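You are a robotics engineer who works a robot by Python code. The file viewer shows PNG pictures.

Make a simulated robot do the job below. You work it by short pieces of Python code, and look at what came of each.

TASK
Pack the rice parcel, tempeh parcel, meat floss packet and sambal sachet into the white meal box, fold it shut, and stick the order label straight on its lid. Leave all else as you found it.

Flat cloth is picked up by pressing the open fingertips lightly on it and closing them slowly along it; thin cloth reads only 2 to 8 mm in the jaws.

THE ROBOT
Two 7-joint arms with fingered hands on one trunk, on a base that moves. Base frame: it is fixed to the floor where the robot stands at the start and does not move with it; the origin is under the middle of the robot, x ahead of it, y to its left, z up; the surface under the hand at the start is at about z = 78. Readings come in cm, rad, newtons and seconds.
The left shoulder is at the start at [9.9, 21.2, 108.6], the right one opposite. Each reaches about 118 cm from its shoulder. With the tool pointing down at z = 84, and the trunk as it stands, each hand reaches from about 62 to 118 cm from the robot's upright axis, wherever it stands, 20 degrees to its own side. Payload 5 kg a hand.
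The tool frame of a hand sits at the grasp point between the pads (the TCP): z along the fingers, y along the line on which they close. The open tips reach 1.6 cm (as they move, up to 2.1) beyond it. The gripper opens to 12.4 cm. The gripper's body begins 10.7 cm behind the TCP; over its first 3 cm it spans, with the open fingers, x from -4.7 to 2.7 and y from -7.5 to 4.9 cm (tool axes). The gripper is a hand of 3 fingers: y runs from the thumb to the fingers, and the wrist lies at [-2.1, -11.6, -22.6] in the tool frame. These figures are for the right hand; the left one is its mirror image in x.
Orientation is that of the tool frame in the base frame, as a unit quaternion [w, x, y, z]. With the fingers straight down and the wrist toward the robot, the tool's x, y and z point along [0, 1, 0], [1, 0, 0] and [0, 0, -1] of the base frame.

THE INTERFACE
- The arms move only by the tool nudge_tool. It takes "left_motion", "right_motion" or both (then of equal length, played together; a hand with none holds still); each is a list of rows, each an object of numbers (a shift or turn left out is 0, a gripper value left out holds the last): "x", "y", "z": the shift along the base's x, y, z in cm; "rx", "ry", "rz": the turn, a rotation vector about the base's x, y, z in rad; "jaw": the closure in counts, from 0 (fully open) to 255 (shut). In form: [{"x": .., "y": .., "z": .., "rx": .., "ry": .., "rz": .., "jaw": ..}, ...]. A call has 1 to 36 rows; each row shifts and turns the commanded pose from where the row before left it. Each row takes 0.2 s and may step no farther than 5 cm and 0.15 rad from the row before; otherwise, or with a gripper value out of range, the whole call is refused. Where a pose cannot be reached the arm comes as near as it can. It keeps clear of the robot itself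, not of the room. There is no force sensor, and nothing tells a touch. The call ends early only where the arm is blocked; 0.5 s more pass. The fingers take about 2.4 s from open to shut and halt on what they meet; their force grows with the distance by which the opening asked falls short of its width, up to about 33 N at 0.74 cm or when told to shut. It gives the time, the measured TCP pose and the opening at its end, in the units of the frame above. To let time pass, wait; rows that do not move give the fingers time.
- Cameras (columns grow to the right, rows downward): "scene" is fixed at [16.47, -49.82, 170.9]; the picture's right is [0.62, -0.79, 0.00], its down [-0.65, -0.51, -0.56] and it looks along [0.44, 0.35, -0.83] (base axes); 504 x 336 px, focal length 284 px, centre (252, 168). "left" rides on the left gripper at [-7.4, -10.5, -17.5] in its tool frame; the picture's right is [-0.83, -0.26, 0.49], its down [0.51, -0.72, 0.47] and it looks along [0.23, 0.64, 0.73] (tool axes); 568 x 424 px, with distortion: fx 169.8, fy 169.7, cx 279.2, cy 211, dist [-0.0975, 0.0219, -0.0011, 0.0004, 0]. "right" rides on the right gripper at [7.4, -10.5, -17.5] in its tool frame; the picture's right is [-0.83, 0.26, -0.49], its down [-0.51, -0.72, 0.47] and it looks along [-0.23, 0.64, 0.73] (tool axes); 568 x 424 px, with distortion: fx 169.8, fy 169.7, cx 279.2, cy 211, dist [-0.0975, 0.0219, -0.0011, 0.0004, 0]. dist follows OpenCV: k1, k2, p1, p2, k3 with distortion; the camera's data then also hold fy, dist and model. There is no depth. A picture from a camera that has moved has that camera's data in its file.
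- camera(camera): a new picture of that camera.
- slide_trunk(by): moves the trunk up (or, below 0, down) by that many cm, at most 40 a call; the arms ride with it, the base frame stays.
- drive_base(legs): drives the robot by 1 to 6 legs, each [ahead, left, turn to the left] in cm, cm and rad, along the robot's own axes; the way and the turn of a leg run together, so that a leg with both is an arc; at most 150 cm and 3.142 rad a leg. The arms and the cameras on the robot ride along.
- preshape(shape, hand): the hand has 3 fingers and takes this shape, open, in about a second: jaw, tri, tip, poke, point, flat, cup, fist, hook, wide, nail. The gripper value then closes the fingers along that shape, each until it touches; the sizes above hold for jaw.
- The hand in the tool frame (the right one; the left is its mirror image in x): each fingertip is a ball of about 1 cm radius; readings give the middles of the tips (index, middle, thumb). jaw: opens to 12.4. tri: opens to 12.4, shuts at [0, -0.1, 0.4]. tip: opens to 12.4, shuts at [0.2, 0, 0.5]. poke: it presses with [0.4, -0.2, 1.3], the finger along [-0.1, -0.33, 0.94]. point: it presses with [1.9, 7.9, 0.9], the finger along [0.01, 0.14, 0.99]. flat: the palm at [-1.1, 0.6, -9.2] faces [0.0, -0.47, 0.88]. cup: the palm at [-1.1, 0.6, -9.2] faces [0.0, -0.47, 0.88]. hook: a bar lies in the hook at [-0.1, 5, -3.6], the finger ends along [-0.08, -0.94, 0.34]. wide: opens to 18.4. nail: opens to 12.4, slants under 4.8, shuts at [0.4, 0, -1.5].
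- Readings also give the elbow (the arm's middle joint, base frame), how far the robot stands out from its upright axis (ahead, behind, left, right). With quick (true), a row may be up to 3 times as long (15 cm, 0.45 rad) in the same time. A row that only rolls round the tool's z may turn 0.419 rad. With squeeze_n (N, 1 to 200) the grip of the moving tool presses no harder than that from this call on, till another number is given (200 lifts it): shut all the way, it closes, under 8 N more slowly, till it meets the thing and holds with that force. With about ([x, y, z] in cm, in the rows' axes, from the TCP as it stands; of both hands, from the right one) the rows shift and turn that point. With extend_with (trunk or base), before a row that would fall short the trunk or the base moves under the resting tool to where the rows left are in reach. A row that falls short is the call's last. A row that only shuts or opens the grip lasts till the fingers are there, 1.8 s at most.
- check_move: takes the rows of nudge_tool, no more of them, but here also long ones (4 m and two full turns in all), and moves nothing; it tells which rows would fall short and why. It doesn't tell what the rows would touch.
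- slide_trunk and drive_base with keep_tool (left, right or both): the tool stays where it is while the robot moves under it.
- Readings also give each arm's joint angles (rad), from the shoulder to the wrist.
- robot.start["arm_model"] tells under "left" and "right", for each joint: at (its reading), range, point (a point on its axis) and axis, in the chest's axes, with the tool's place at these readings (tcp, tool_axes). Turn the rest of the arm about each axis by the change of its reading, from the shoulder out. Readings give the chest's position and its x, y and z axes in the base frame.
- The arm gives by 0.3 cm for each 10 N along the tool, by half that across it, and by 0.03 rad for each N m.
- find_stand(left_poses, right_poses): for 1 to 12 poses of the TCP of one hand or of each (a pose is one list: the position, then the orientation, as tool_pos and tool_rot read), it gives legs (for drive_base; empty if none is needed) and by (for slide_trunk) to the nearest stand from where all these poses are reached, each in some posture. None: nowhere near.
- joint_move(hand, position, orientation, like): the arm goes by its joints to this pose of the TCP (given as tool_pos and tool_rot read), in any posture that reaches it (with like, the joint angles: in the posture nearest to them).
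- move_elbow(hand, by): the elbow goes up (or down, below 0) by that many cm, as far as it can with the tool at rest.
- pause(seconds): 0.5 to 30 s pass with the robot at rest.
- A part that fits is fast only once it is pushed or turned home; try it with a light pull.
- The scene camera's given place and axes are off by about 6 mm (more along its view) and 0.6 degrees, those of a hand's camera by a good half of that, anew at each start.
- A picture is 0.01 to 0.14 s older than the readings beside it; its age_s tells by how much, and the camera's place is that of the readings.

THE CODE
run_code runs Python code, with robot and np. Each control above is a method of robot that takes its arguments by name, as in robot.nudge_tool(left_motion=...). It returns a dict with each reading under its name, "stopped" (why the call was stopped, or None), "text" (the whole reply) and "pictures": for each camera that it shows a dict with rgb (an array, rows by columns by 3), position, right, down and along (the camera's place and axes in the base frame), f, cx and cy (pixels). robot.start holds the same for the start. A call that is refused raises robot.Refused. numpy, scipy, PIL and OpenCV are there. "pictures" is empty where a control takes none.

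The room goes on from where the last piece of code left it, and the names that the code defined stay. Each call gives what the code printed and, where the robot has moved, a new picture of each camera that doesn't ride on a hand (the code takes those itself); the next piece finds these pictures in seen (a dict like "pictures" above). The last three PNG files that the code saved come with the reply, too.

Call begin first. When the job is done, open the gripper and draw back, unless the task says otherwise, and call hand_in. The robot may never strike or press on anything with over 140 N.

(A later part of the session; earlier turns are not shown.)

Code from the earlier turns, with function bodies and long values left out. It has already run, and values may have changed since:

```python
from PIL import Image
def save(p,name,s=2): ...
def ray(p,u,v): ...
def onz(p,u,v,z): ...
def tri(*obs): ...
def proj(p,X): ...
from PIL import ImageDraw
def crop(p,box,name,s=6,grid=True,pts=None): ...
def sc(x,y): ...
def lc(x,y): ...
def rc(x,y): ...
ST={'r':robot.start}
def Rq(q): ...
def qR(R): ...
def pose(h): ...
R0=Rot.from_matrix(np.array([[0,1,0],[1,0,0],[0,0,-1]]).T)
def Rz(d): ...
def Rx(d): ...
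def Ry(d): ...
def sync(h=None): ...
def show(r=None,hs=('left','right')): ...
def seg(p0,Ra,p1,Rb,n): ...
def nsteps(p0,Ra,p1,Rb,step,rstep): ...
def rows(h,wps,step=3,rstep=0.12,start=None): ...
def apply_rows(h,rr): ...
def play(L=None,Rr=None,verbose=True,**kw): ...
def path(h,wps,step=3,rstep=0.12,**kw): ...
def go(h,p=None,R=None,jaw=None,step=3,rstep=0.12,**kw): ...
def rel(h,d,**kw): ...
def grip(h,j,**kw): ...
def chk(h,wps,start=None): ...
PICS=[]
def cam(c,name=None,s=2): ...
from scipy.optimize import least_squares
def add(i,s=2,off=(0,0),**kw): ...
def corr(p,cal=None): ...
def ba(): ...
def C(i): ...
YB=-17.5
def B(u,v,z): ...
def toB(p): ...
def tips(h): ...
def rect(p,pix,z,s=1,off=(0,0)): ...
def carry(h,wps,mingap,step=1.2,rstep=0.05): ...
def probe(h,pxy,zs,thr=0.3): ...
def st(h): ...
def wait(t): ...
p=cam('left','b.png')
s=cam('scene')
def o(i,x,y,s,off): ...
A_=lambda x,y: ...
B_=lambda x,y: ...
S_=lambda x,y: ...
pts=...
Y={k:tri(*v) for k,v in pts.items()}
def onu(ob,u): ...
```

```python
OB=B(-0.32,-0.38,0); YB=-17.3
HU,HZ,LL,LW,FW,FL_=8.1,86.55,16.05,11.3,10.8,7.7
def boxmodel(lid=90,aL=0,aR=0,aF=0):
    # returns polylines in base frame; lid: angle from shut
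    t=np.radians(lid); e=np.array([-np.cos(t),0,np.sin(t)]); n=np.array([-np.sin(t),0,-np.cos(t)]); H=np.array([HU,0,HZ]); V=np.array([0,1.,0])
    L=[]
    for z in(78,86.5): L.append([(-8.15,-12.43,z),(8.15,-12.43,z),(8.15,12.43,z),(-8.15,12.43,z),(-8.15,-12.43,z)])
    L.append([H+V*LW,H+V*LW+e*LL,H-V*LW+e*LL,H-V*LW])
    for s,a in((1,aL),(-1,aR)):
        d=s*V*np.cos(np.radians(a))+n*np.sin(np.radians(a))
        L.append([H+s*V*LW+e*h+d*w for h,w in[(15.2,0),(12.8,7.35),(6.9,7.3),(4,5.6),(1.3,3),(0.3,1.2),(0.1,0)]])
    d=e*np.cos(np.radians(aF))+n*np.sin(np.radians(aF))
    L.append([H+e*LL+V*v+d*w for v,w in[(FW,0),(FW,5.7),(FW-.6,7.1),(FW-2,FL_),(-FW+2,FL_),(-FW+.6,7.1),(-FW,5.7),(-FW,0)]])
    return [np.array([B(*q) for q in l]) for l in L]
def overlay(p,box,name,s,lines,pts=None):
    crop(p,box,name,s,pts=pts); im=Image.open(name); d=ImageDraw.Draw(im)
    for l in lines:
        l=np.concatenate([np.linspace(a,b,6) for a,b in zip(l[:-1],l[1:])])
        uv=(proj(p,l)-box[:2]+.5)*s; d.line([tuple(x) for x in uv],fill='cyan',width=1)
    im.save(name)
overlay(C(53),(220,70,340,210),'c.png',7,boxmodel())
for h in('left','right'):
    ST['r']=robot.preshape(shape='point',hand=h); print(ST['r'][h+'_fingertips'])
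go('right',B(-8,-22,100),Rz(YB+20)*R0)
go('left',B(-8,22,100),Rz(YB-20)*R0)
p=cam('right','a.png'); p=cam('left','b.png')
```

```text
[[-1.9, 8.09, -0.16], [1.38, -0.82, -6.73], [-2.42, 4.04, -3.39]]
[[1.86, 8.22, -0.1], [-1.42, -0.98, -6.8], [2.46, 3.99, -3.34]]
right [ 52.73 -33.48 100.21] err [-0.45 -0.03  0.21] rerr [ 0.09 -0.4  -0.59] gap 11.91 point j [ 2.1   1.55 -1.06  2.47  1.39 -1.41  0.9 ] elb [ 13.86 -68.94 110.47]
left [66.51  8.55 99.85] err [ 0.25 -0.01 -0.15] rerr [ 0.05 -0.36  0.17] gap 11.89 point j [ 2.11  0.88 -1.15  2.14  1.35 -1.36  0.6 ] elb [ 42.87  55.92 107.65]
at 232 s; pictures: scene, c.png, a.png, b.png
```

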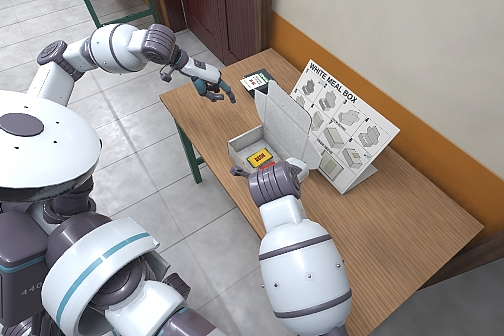

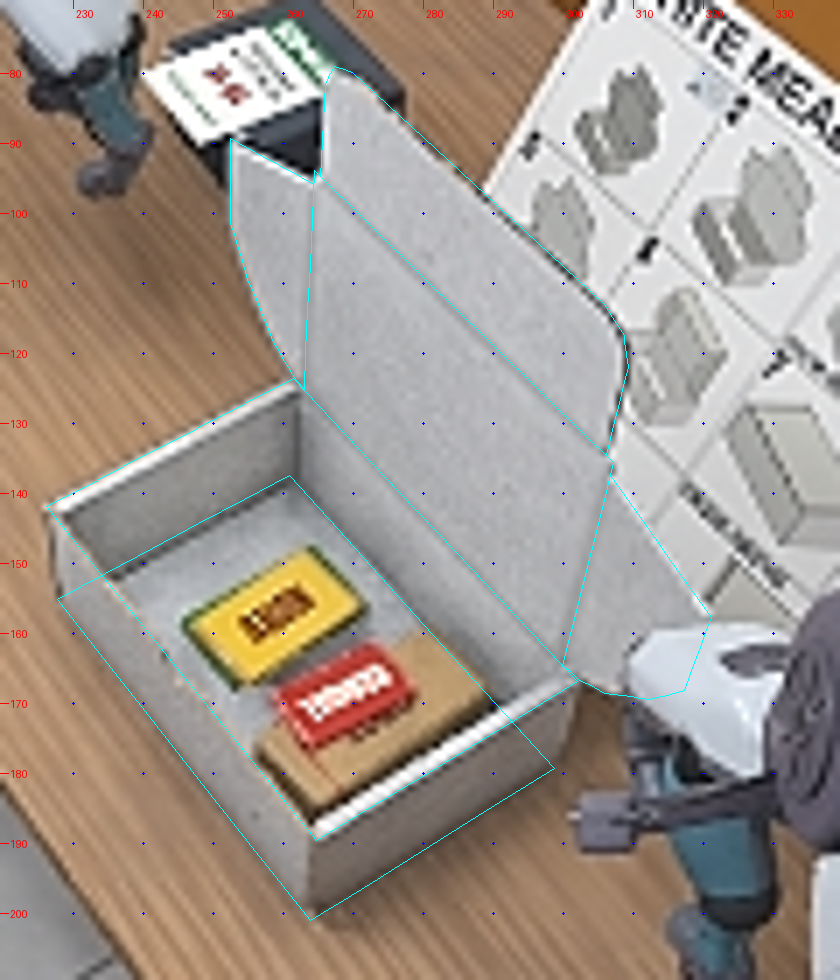

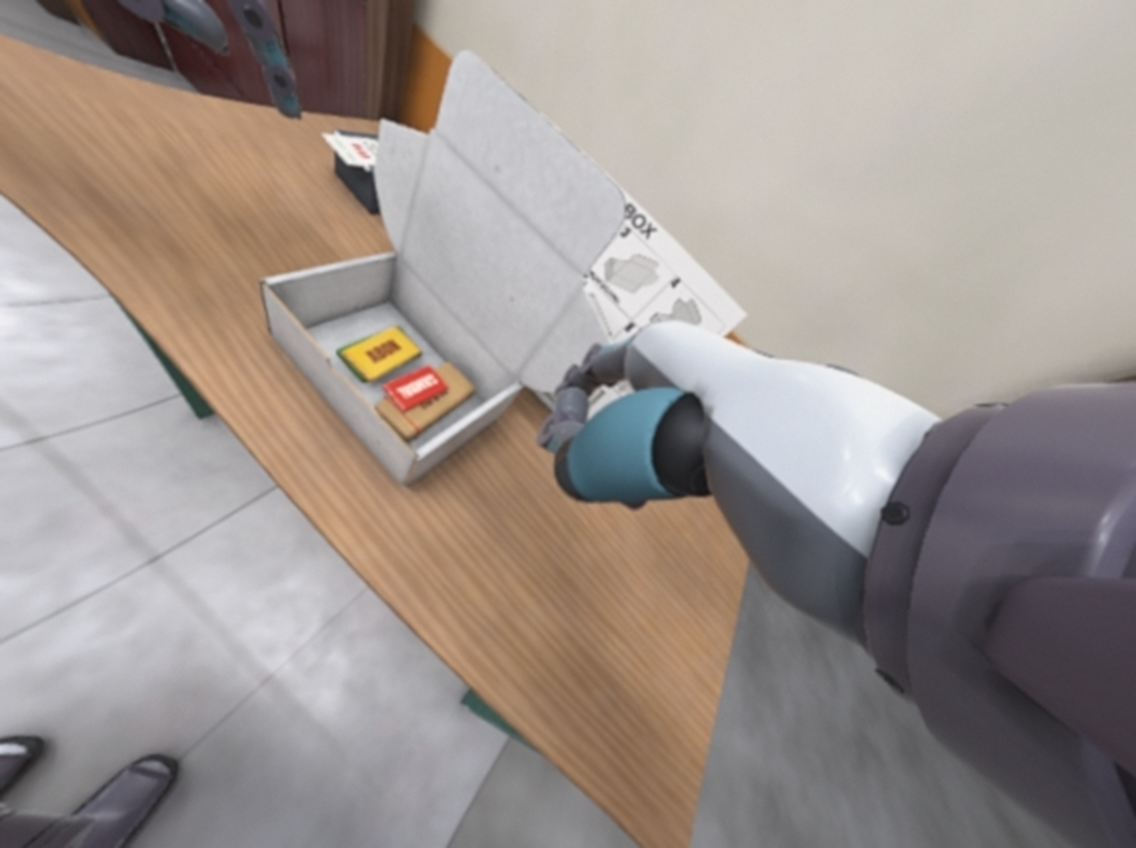

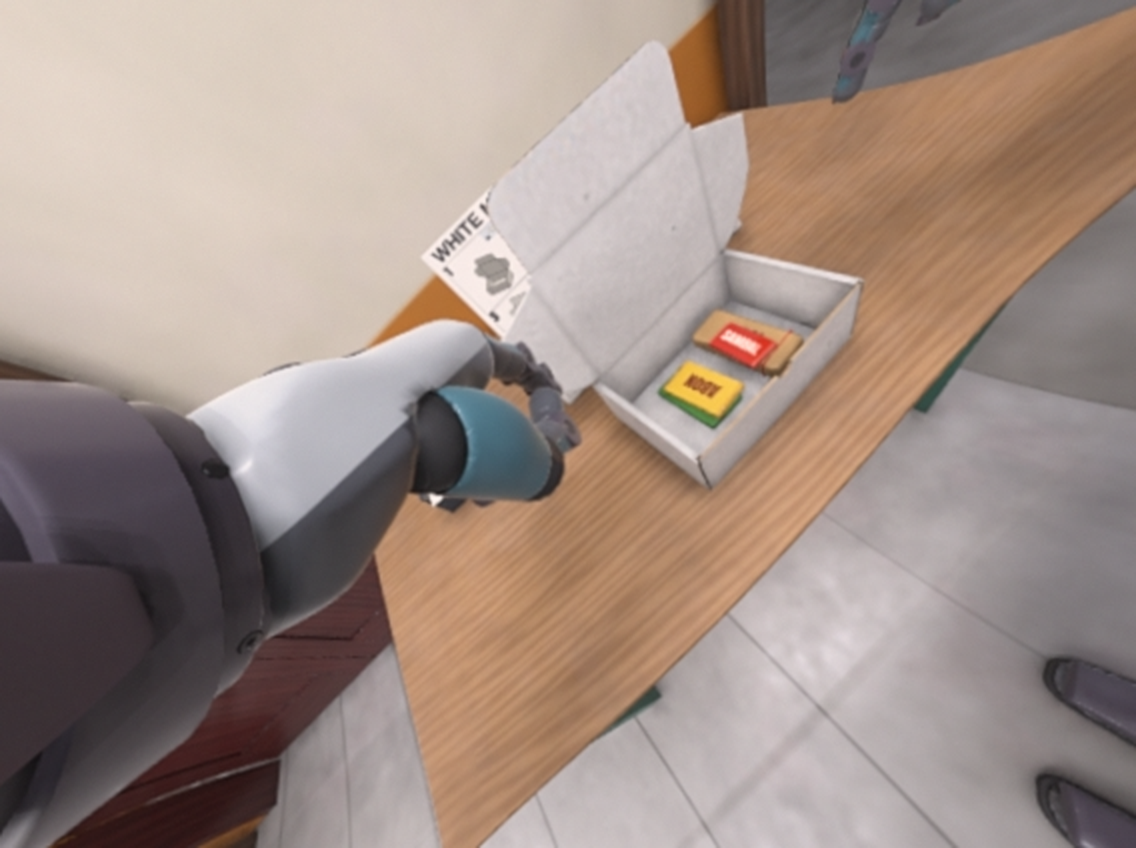

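```python
TIP={'right':np.array([1.88,8.15,-0.1]),'left':np.array([-1.9,8.1,-0.15])}
SG={'right':-1,'left':1}
def RH(h,phi,tilt=30,roll=0): return Rz(YB-SG[h]*phi)*R0*Rx(-tilt)*Rz(roll)
def tp(h,b,R,t=None): return (B(*b)-R.apply(TIP[h] if t is None else t),R)
def sidearc(h,a,rho=5.6,z=93,lid=90,off=1.15):
    s=SG[h]; a_=np.radians(a)
    u=HU-rho*np.sin(a_)+off*np.cos(a_); v=s*(LW+rho*np.cos(a_)+off*np.sin(a_))
    return tp(h,(u,v,z),RH(h,np.interp(a,[0,150],[80,50])))
for h in('right','left'):
    s=SG[h]
    wp=[tp(h,(0,s*25,96),RH(h,70)),tp(h,(11,s*23,94),RH(h,80)),tp(h,(10.8,s*17,93),RH(h,80))]+[sidearc(h,a) for a in(0,30,60,90,120,150)]
    chk(h,wp)
h='right'; s=-1
path(h,[tp(h,(0,s*25,96),RH(h,70)),tp(h,(11,s*23,94),RH(h,80)),tp(h,(10.8,s*17,93),RH(h,80))])
print(toB(tips(h)[0]))
go('left',B(-12,18,100),Rz(YB-20)*R0)
p=cam('right','a.png'); p=cam('left','b.png')
```

```text
every row is in reach
right fingertips at the last pose, as now bent (base frame): [[68.7, -22.8, 92.8], [61.3, -31.5, 94.4], [64.3, -25.2, 93.7]]
every row is in reach
left fingertips at the last pose, as now bent (base frame): [[73.5, -9.2, 92.5], [72.3, 2.1, 94.3], [71.1, -4.6, 93.3]]
right [ 70.48 -41.31  89.03] err [-0.59  0.04  0.19] rerr [ 0.47  0.1  -0.32] gap 11.91 point j [ 2.17  1.45 -1.68  1.68  2.72 -0.86 -1.4 ] elb [ 19.19 -68.17 108.57]
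[ 10.18 -17.49  92.97]
left [61.43  5.91 99.84] err [ 0.18 -0.02 -0.16] rerr [ 0.1  -0.46  0.02] gap 11.89 point j [ 2.14  0.86 -1.14  2.26  1.34 -1.42  0.73] elb [ 43.58  55.33 108.03]
at 237 s; pictures: scene, a.png, b.png
```

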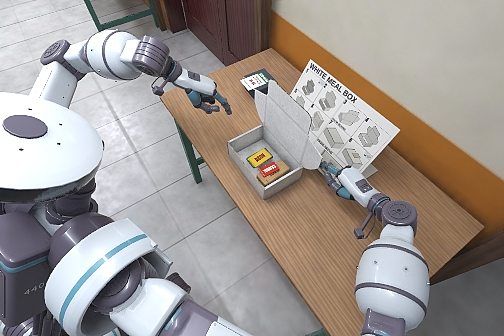

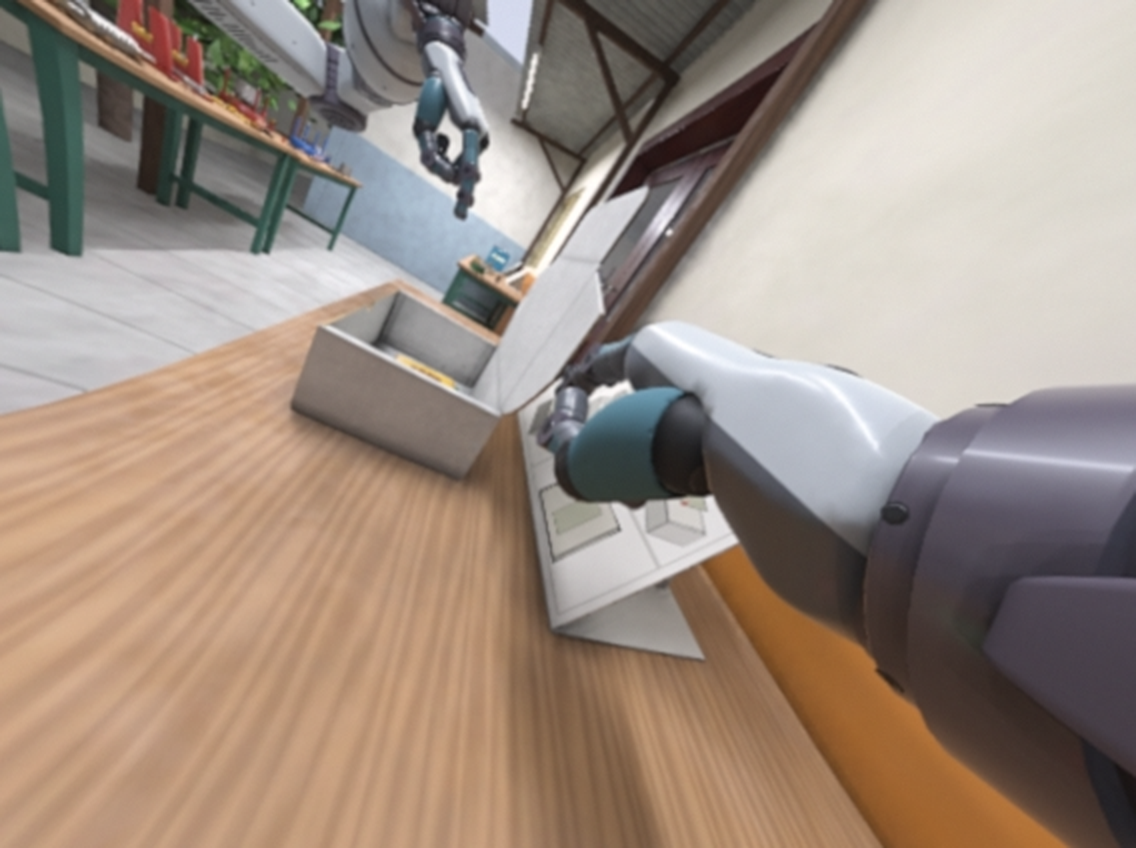

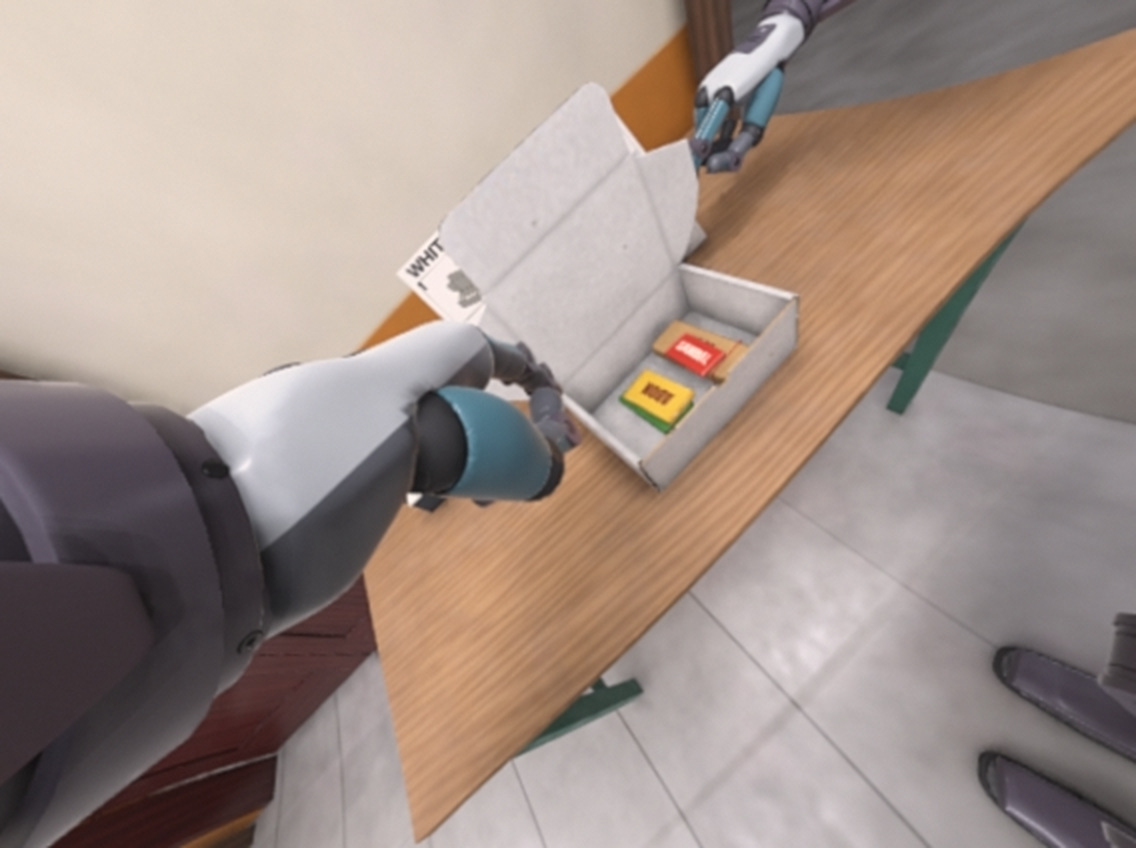

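```python
sync()
path('right',[sidearc('right',a) for a in(0,10,20,30,40)],step=0.8)
print(toB(tips('right')[0]))
p=cam('left'); overlay(corr(p),(190,20,420,260),'a.png',5,boxmodel(aR=40))
s=cam('scene'); overlay(corr(s),(220,70,350,210),'b.png',7,boxmodel(aR=40))
```

```text
right [ 65.29 -38.72  88.61] err [ 0.17  0.1  -0.23] rerr [0.   0.29 0.07] gap 11.91 point j [ 2.19  1.59 -1.68  1.94  2.58 -0.65 -1.21] elb [ 12.37 -68.96 107.83]
[  5.38 -16.49  92.48]
at 240 s; pictures: scene, a.png, b.png
```

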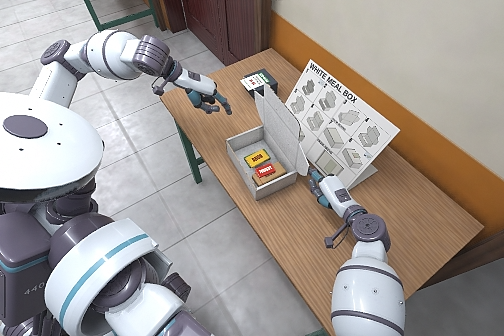

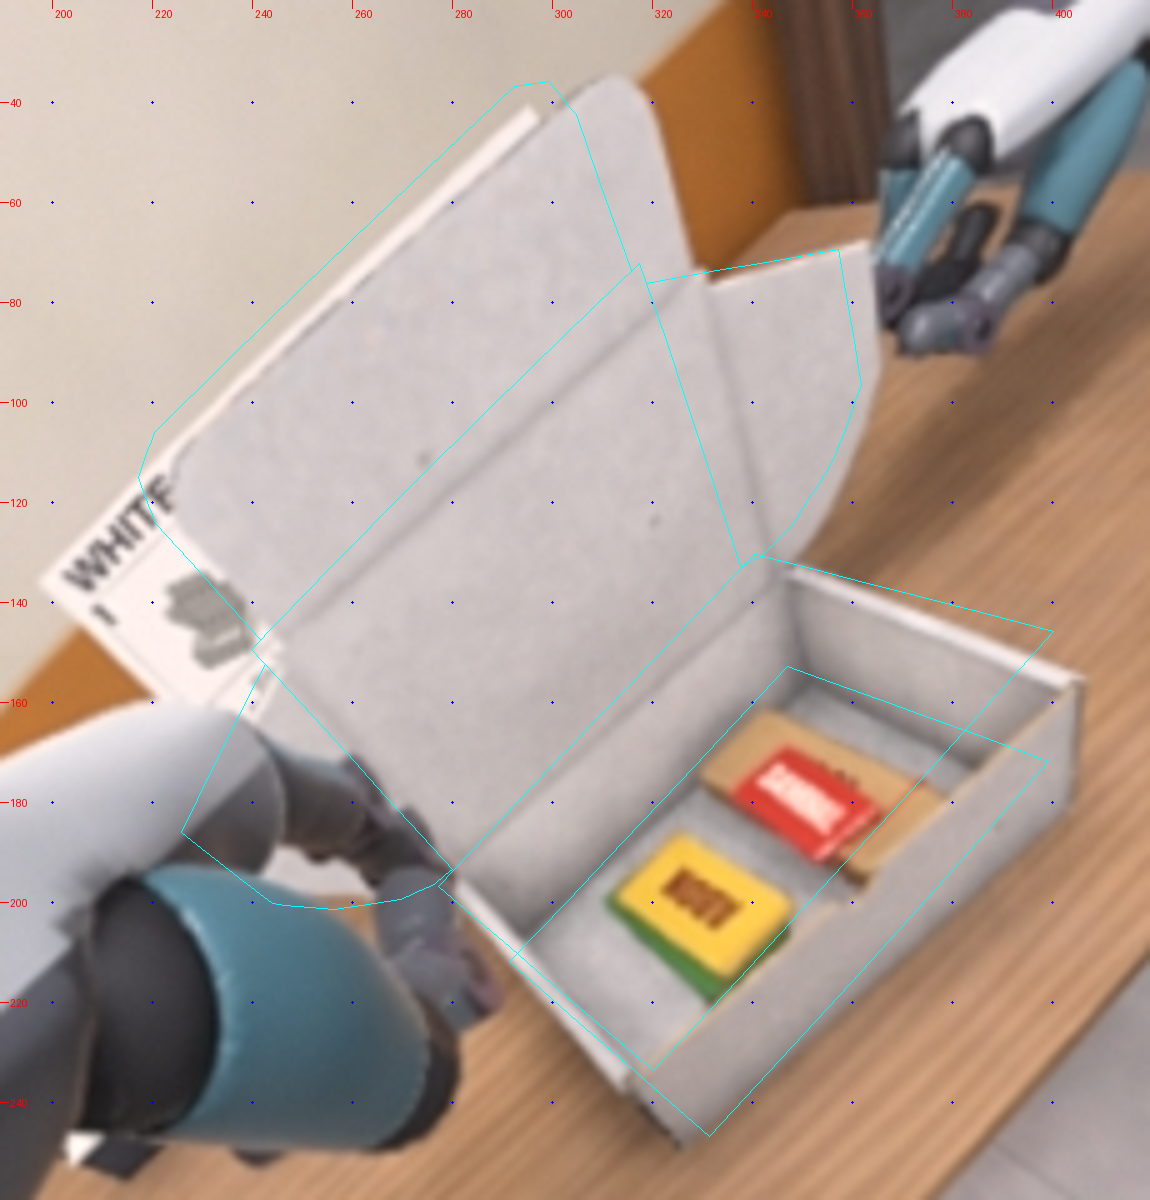

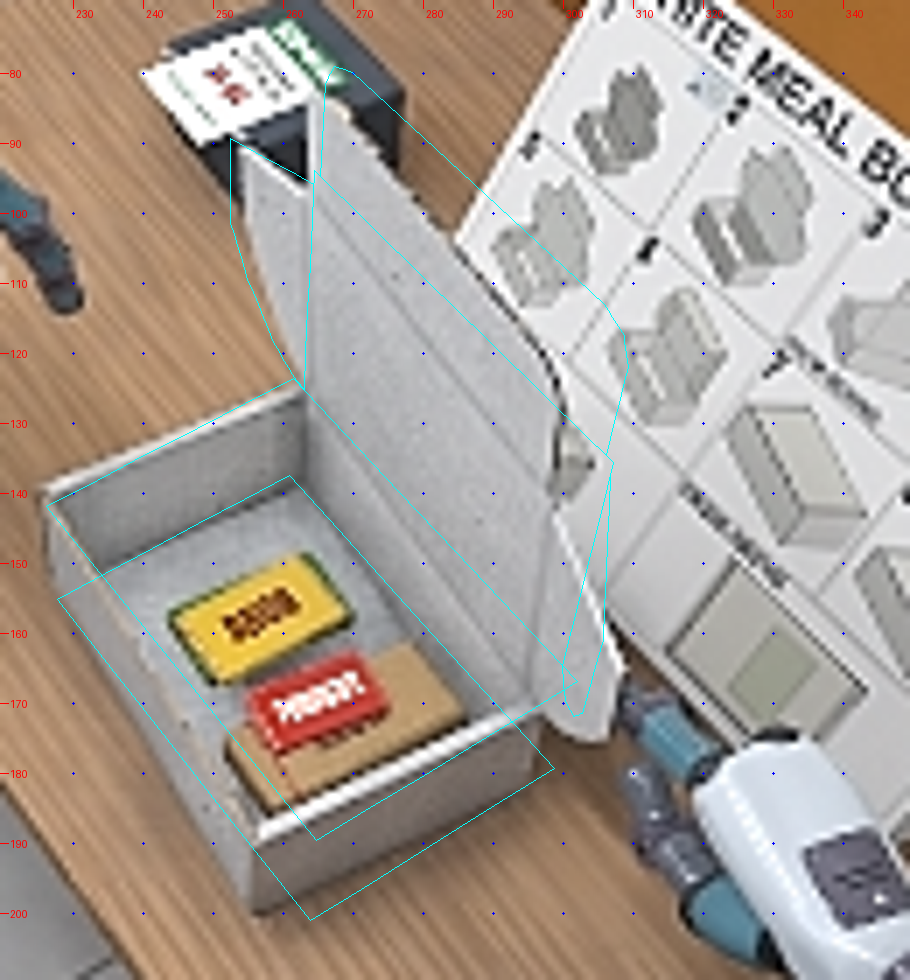

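```python
def named(lid,aL,aR,aF):
    t=np.radians(lid); e=np.array([-np.cos(t),0,np.sin(t)]); n=np.array([-np.sin(t),0,-np.cos(t)]); H=np.array([HU,0,HZ]); V=np.array([0,1.,0])
    N=dict(FL=(-8.15,12.43,86.5),FR=(-8.15,-12.43,86.5),BL=(8.15,12.43,86.5),BR=(8.15,-12.43,86.5),FLb=(-8.15,12.43,78),FRb=(-8.15,-12.43,78),BRb=(8.15,-12.43,78),BLb=(8.15,12.43,78))
    for s,a,k in((1,aL,'L'),(-1,aR,'R')):
        d=s*V*np.cos(np.radians(a))+n*np.sin(np.radians(a))
        N['sf'+k]=H+s*V*LW+e*15.2; N['tip'+k]=H+s*V*LW+e*12.8+d*7.35; N['ff'+k]=H+s*V*FW+e*LL
    d=e*np.cos(np.radians(aF))+n*np.sin(np.radians(aF))
    N['spot1']=H+e*LL+d*1.65+V*2.15; N['spot2']=H+e*8.3-V*5.58
    N['cL']=H+e*LL+d*7.1+V*(FW-.6); N['cR']=H+e*LL+d*7.1-V*(FW-.6)
    return {k:np.array(v,float) for k,v in N.items()}
ANG=[90,0,0,0]
def fit(obs,update=True):
    # obs: list of (picid,scale,off,{name:(x,y)})
    global OB,YB,ANG
    def res(x):
        N=named(*x[3:]); out=[]
        for i,s,off,d in obs:
            W=np.array([np.r_[x[:2],0]+Rz(x[2]).apply(N[k]) for k in d]); uv=np.array([(off[0]+a/s-.5,off[1]+b/s-.5) for a,b in d.values()])
            out.append((proj(C(i),W)-uv).ravel())
        out.append((x-x0)*0.002); return np.concatenate(out)
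    x0=np.r_[OB[:2],YB,ANG]; r=least_squares(res,x0)
    print('centre',r.x[:2],'yaw %.1f'%r.x[2],'lid,aL,aR,aF',r.x[3:],'rms %.2f'%np.sqrt(np.mean(r.fun**2)))
    if update: OB=np.r_[r.x[:2],0]; YB=float(r.x[2]); ANG=list(r.x[3:])
OB0,YB0=OB.copy(),YB
n=len(PICS)
fit([(n-2,5,(190,20),dict(FR=(1085,678),FL=(625,1090),ffR=(695,270),sfR=(710,282),tipR=(870,243),spot1=(424,458),spot2=(655,522),ffL=(268,630))),
     (n-1,7,(220,70),dict(FL=(42,492),FR=(258,841),FRb=(252,915),tipL=(240,145),sfL=(305,185),spot1=(396,276),ffR=(553,497)))])
rel('right',Rz(YB0).apply([3,-1,0]),step=1)
p=cam('left'); overlay(corr(p),(190,20,420,260),'a.png',5,boxmodel(*ANG))
s=cam('scene'); overlay(corr(s),(220,70,350,210),'b.png',7,boxmodel(*ANG))
```

```text
centre [ 66.58 -13.87] yaw -23.8 lid,aL,aR,aF [86.51 -0.14 10.13 13.92] rms 0.86
right [ 68.   -40.53  88.71] err [ 0.31  0.13 -0.13] rerr [-0.01  0.26  0.17] gap 11.91 point j [ 2.18  1.55 -1.67  1.85  2.61 -0.69 -1.25] elb [ 14.7  -69.04 107.99]
at 241 s; pictures: scene, a.png, b.png
```

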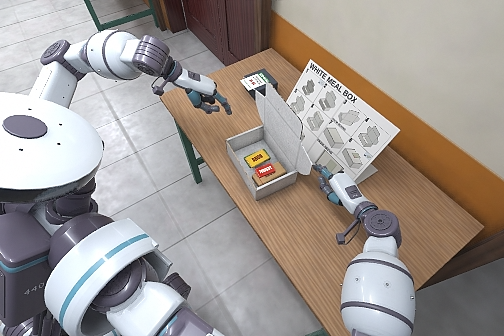

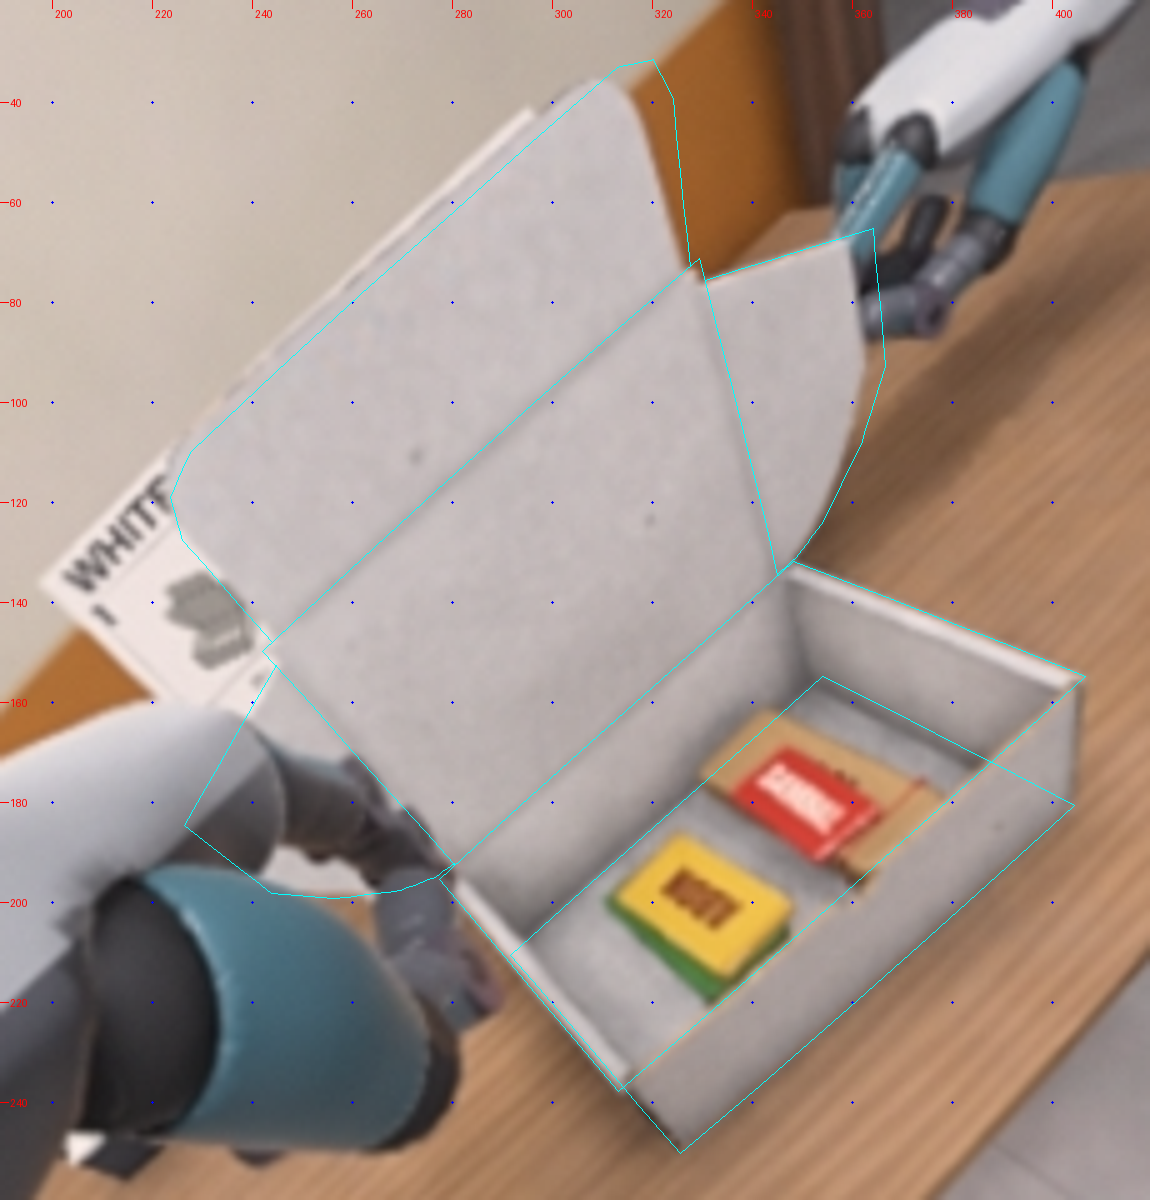

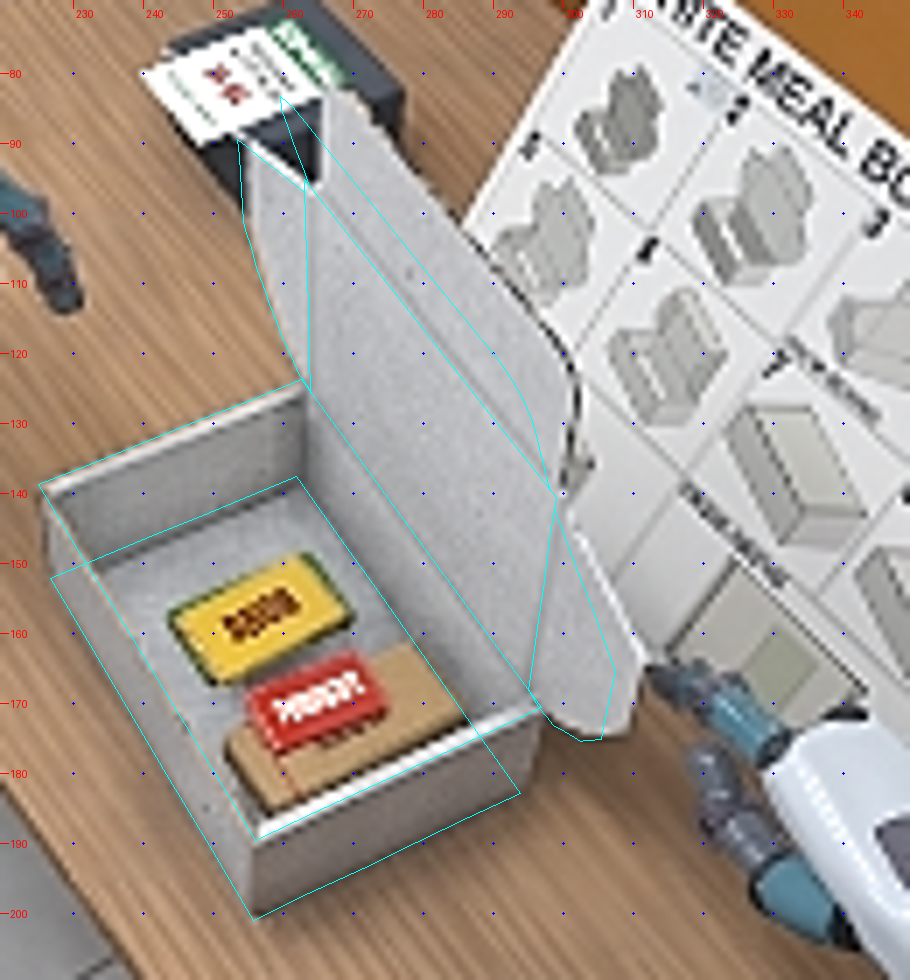

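```python
ANG=[89,0,2,0]
path('right',[tp('right',(9,-26,96),RH('right',70)),tp('right',(-4,-27,100),RH('right',45,15))])
print(ST['r']['text'])
r=robot.drive_base(legs=[[-9,7,0],[0,0,-0.30]]); ST['r']=r; sync(); print(r['text'])
p=cam('left','a.png'); p=cam('right','b.png')
```

```text
right [ 45.53 -41.26  97.83] err [0.15 0.28 0.04] rerr [-0.3 -0.1 -0. ] gap 11.91 point j [ 1.86  2.15 -1.13  2.51  1.76 -0.61  0.04] elb [-11.76 -63.17 118.23]
clock: 243.3
left_tool_pos: [61.4, 5.88, 99.83]
left_tool_rot: [-0.001, 0.896, 0.444, 0.002]
left_finger_gap: 11.89
left_shape: point
left_fingertips: [[-1.91, 7.76, 0.06], [1.39, -0.82, -6.95], [-2.3, 3.72, -3.23]]
left_joint angles: [2.124, 0.862, -1.143, 2.255, 1.335, -1.407, 0.728]
left_elbow: [43.35, 55.42, 107.77]
right_tool_pos: [45.53, -41.26, 97.83]
right_tool_rot: [0.076, 0.56, 0.818, 0.106]
right_finger_gap: 11.91
right_shape: point
right_fingertips: [[1.78, 7.62, -0.05], [-1.36, -0.94, -6.89], [2.29, 3.8, -3.31]]
right_joint angles: [1.864, 2.149, -1.131, 2.508, 1.763, -0.611, 0.042]
right_elbow: [-11.76, -63.17, 118.23]
right joints allow a turn about the tool's z of: [0.0, -2.618]
trunk travel left (down, up): [-27.5, 28.8]
robot x, y, heading: [-0.28, -0.19, -0.004]
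stands out: [67.9, 29.7, 64.1, 71.6]
chest position: [8.25, -0.02, 110.2]
chest axes: [[0.8094, 0.0001, -0.5873], [-0.0002, 1.0, 0.0], [0.5873, 0.0001, 0.8094]]
clock: 245.8
left_tool_pos: [51.29, -5.44, 99.76]
left_tool_rot: [0.0, 0.953, 0.302, 0.002]
left_finger_gap: 11.89
left_shape: point
left_fingertips: [[-1.91, 7.76, 0.06], [1.39, -0.82, -6.95], [-2.3, 3.72, -3.23]]
left_joint angles: [2.124, 0.86, -1.143, 2.255, 1.335, -1.407, 0.728]
left_elbow: [48.94, 47.13, 108.09]
right_tool_pos: [21.95, -45.79, 97.58]
right_tool_rot: [0.09, 0.677, 0.724, 0.094]
right_finger_gap: 11.91
right_shape: point
right_fingertips: [[1.78, 7.62, -0.05], [-1.36, -0.94, -6.89], [2.29, 3.8, -3.31]]
right_joint angles: [1.864, 2.147, -1.133, 2.505, 1.768, -0.613, 0.037]
right_elbow: [-39.05, -49.67, 117.99]
trunk travel left (down, up): [-27.9, 28.4]
robot x, y, heading: [-8.85, 7.11, -0.308]
stands out: [67.9, 29.7, 64.2, 71.6]
chest position: [-1.27, 4.53, 110.01]
chest axes: [[0.772, -0.2424, -0.5875], [0.2992, 0.9542, -0.0005], [0.5607, -0.1754, 0.8092]]
at 246 s; pictures: scene, a.png, b.png
```

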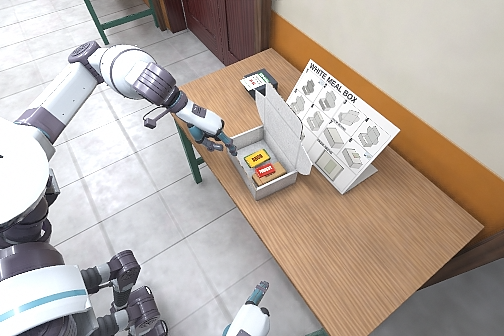

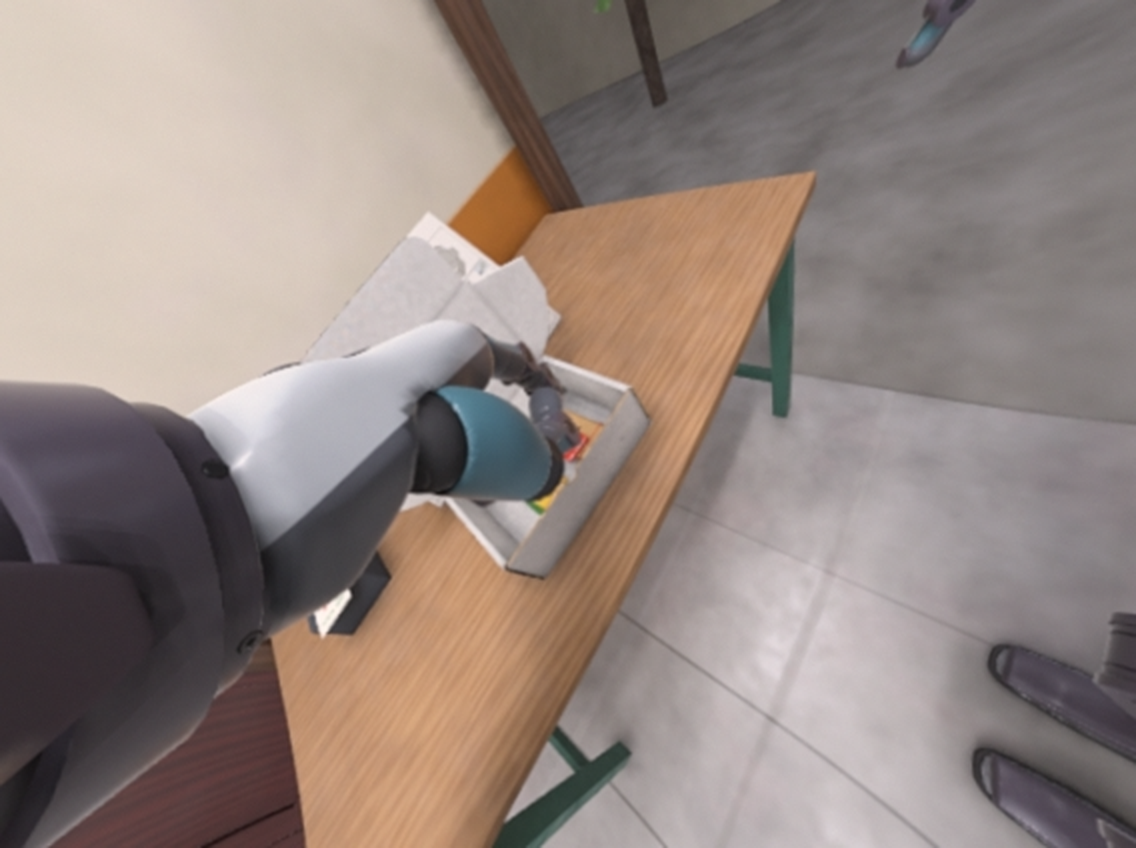

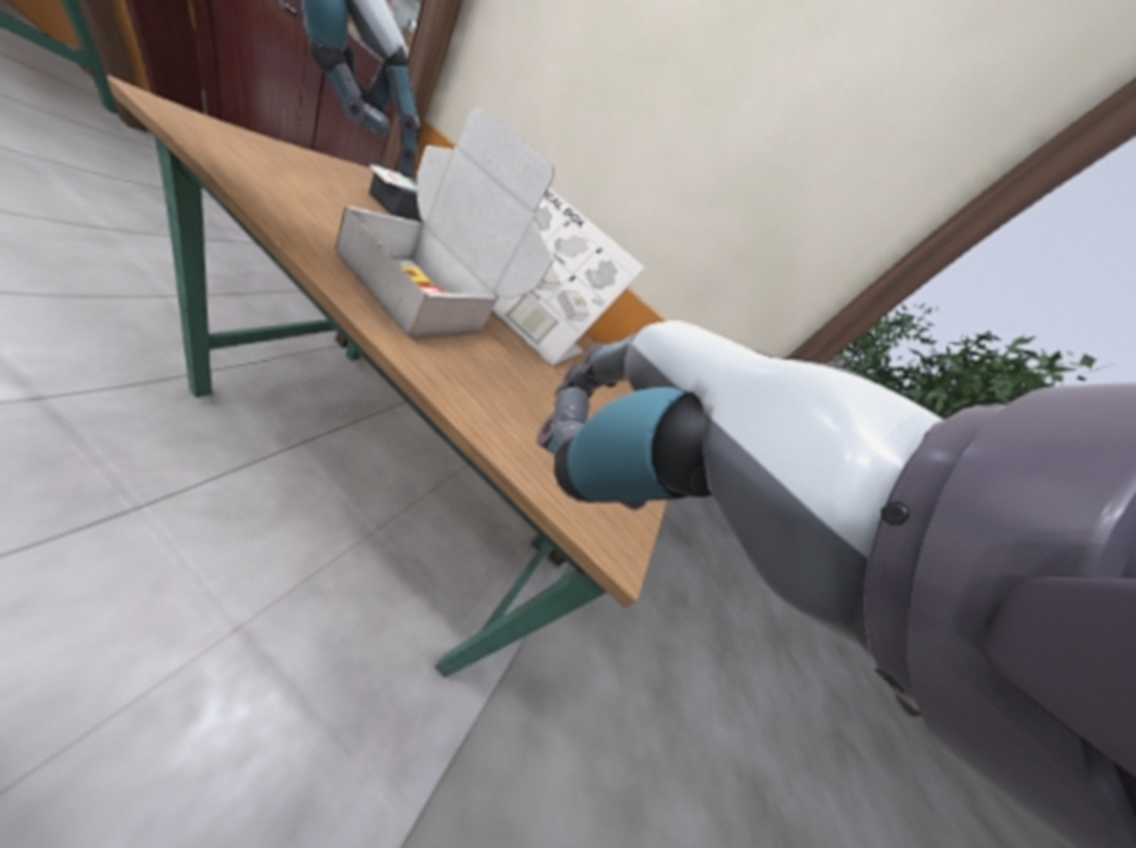

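```python
ST['r']=robot.preshape(shape='jaw',hand='left'); grip('left',170,squeeze_n=200)
Rh=Rz(YB)*R0
wp=[(B(-8.0,-4,93),Rh),(B(-8.0,-4,89.5),Rh)]
r=chk('left',wp+[(B(-8.0,-4,84),Rh)])
if 'every row' in r['text']:
    path('left',wp,step=2)
wp=[tp('right',(-12,-30,98),RH('right',55,20)),tp('right',(-2,-27,96),RH('right',65,25))]
r=chk('right',wp)
if 'every row' in r['text']:
    path('right',wp)
p=cam('left'); overlay(corr(p),(200,60,568,400),'a.png',3,boxmodel(*ANG))
p=cam('right'); overlay(corr(p),(100,0,400,260),'b.png',4,boxmodel(*ANG))
```

```text
left [51.3  -5.54 99.85] err [ 0.01 -0.1   0.09] rerr [0. 0. 0.] gap 3.99 jaw j [ 2.12  0.86 -1.14  2.25  1.33 -1.41  0.73] elb [ 48.94  47.13 108.09]
every row is in reach
left fingertips at the last pose, as now bent (base frame): [[60.0, -16.3, 83.6], [61.0, -14.2, 83.6], [54.9, -13.1, 83.8]]
left [ 57.4  -14.53  89.67] err [-0.25 -0.23  0.17] rerr [-0.13  0.19  0.  ] gap 4.06 jaw j [ 2.06  0.61 -1.34  2.09  0.92 -1.59  1.29] elb [ 52.96  35.69 104.33]
every row is in reach
right fingertips at the last pose, as now bent (base frame): [[53.7, -38.2, 95.9], [47.7, -47.6, 98.5], [49.6, -41.1, 97.2]]
right [ 49.65 -44.12  92.41] err [ 0.1  -0.11 -0.06] rerr [-0.13  0.07  0.2 ] gap 11.91 point j [ 1.82  1.36 -1.16  1.88  2.23 -0.75 -0.84] elb [ -7.79 -63.99 105.64]
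at 254 s; pictures: scene, a.png, b.png
```

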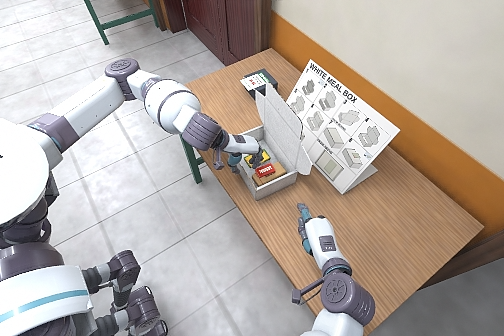

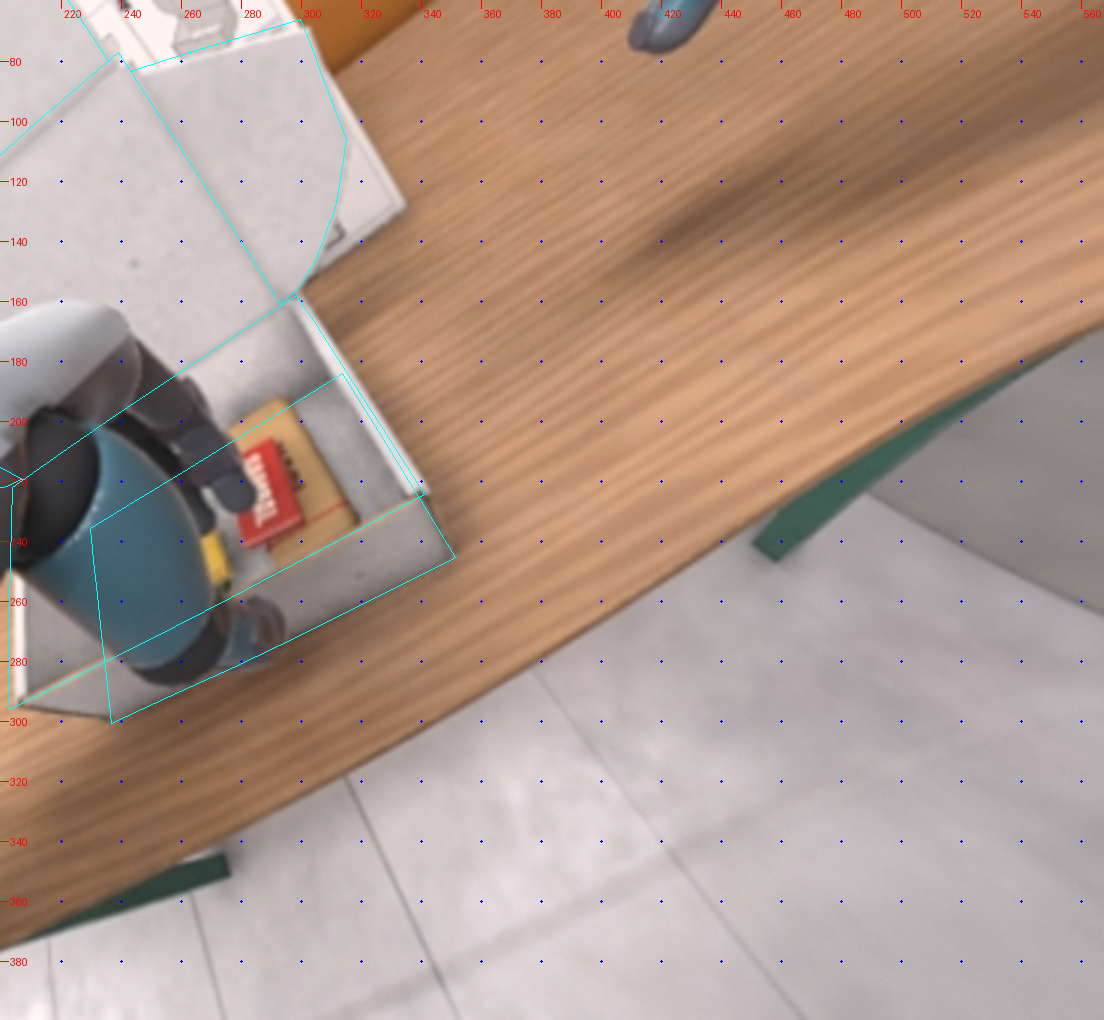

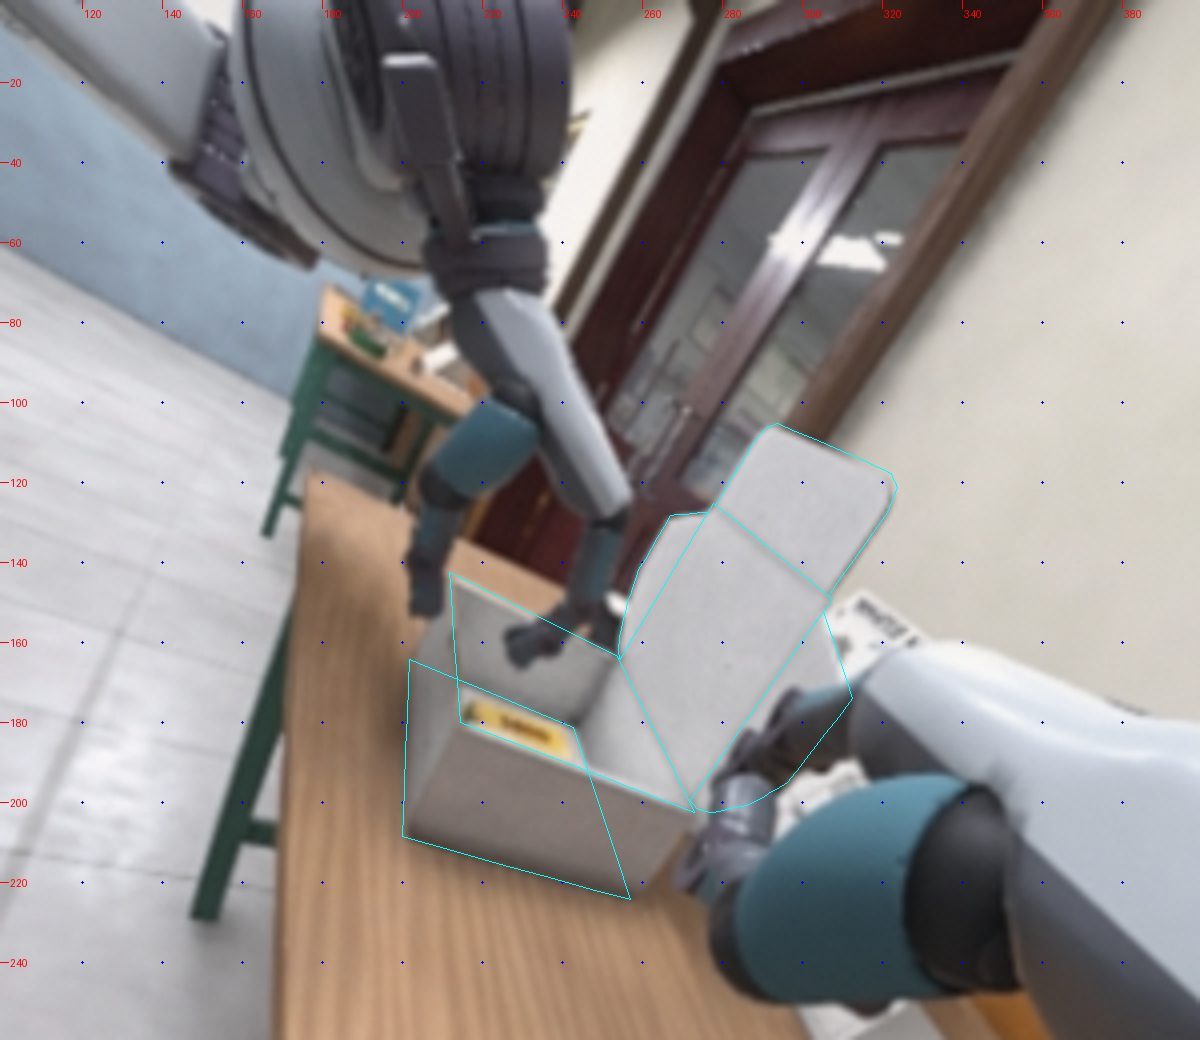

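```python
sync('left')
go('left',B(-8.0,-4,84.2),Rh,step=1.5)
grip('left',255,squeeze_n=22); wait(0.5); st('left')
OB=np.array([67.15,-15.5,0]); YB=-17.3
Rh=Rz(YB)*R0
go('left',B(-8.0,-4,84.2),Rh,step=0.4,rstep=0.02)
rel('left',[0,0,-0.35]); st('left')
p=cam('left'); overlay(corr(p),(150,0,400,300),'a.png',4,boxmodel(*ANG))
s=cam('scene'); overlay(corr(s),(220,70,350,210),'b.png',7,boxmodel(*ANG))
```

```text
left [ 57.85 -14.36  84.03] err [ 0.2  -0.06 -0.17] rerr [ 0.22 -0.13  0.  ] gap 4.06 jaw j [ 1.98  0.62 -1.38  2.09  0.82 -1.55  1.3 ] elb [ 52.47  36.37 100.82]
left [ 57.85 -14.34  84.02] err [ 0.2  -0.04 -0.18] rerr [ 0.22 -0.13  0.  ] gap 0.0 jaw j [ 1.98  0.62 -1.38  2.09  0.82 -1.55  1.3 ] elb [ 52.47  36.37 100.82]
0.0 [[-1.11, 0.55, 0.44], [1.49, 0.64, 0.52], [-0.04, -1.13, 0.31]] 84.03 84.20000000000002 [83.59 83.52 83.72]
left [ 58.38 -16.84  84.04] err [ 0.06  0.1  -0.16] rerr [ 0.46 -0.23 -0.11] gap 0.0 jaw j [ 2.    0.54 -1.4   2.03  0.8  -1.62  1.4 ] elb [ 53.23  32.26 100.83]
left [ 58.38 -16.84  84.  ] err [0.06 0.1  0.15] rerr [ 0.2  -0.28 -0.11] gap 0.0 jaw j [ 2.    0.54 -1.4   2.03  0.8  -1.62  1.4 ] elb [ 53.13  32.38 100.89]
0.0 [[-1.11, 0.55, 0.44], [1.49, 0.64, 0.52], [-0.04, -1.13, 0.31]] 84.0 83.85000000000002 [83.56 83.49 83.69]
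at 260 s; pictures: scene, a.png, b.png
```

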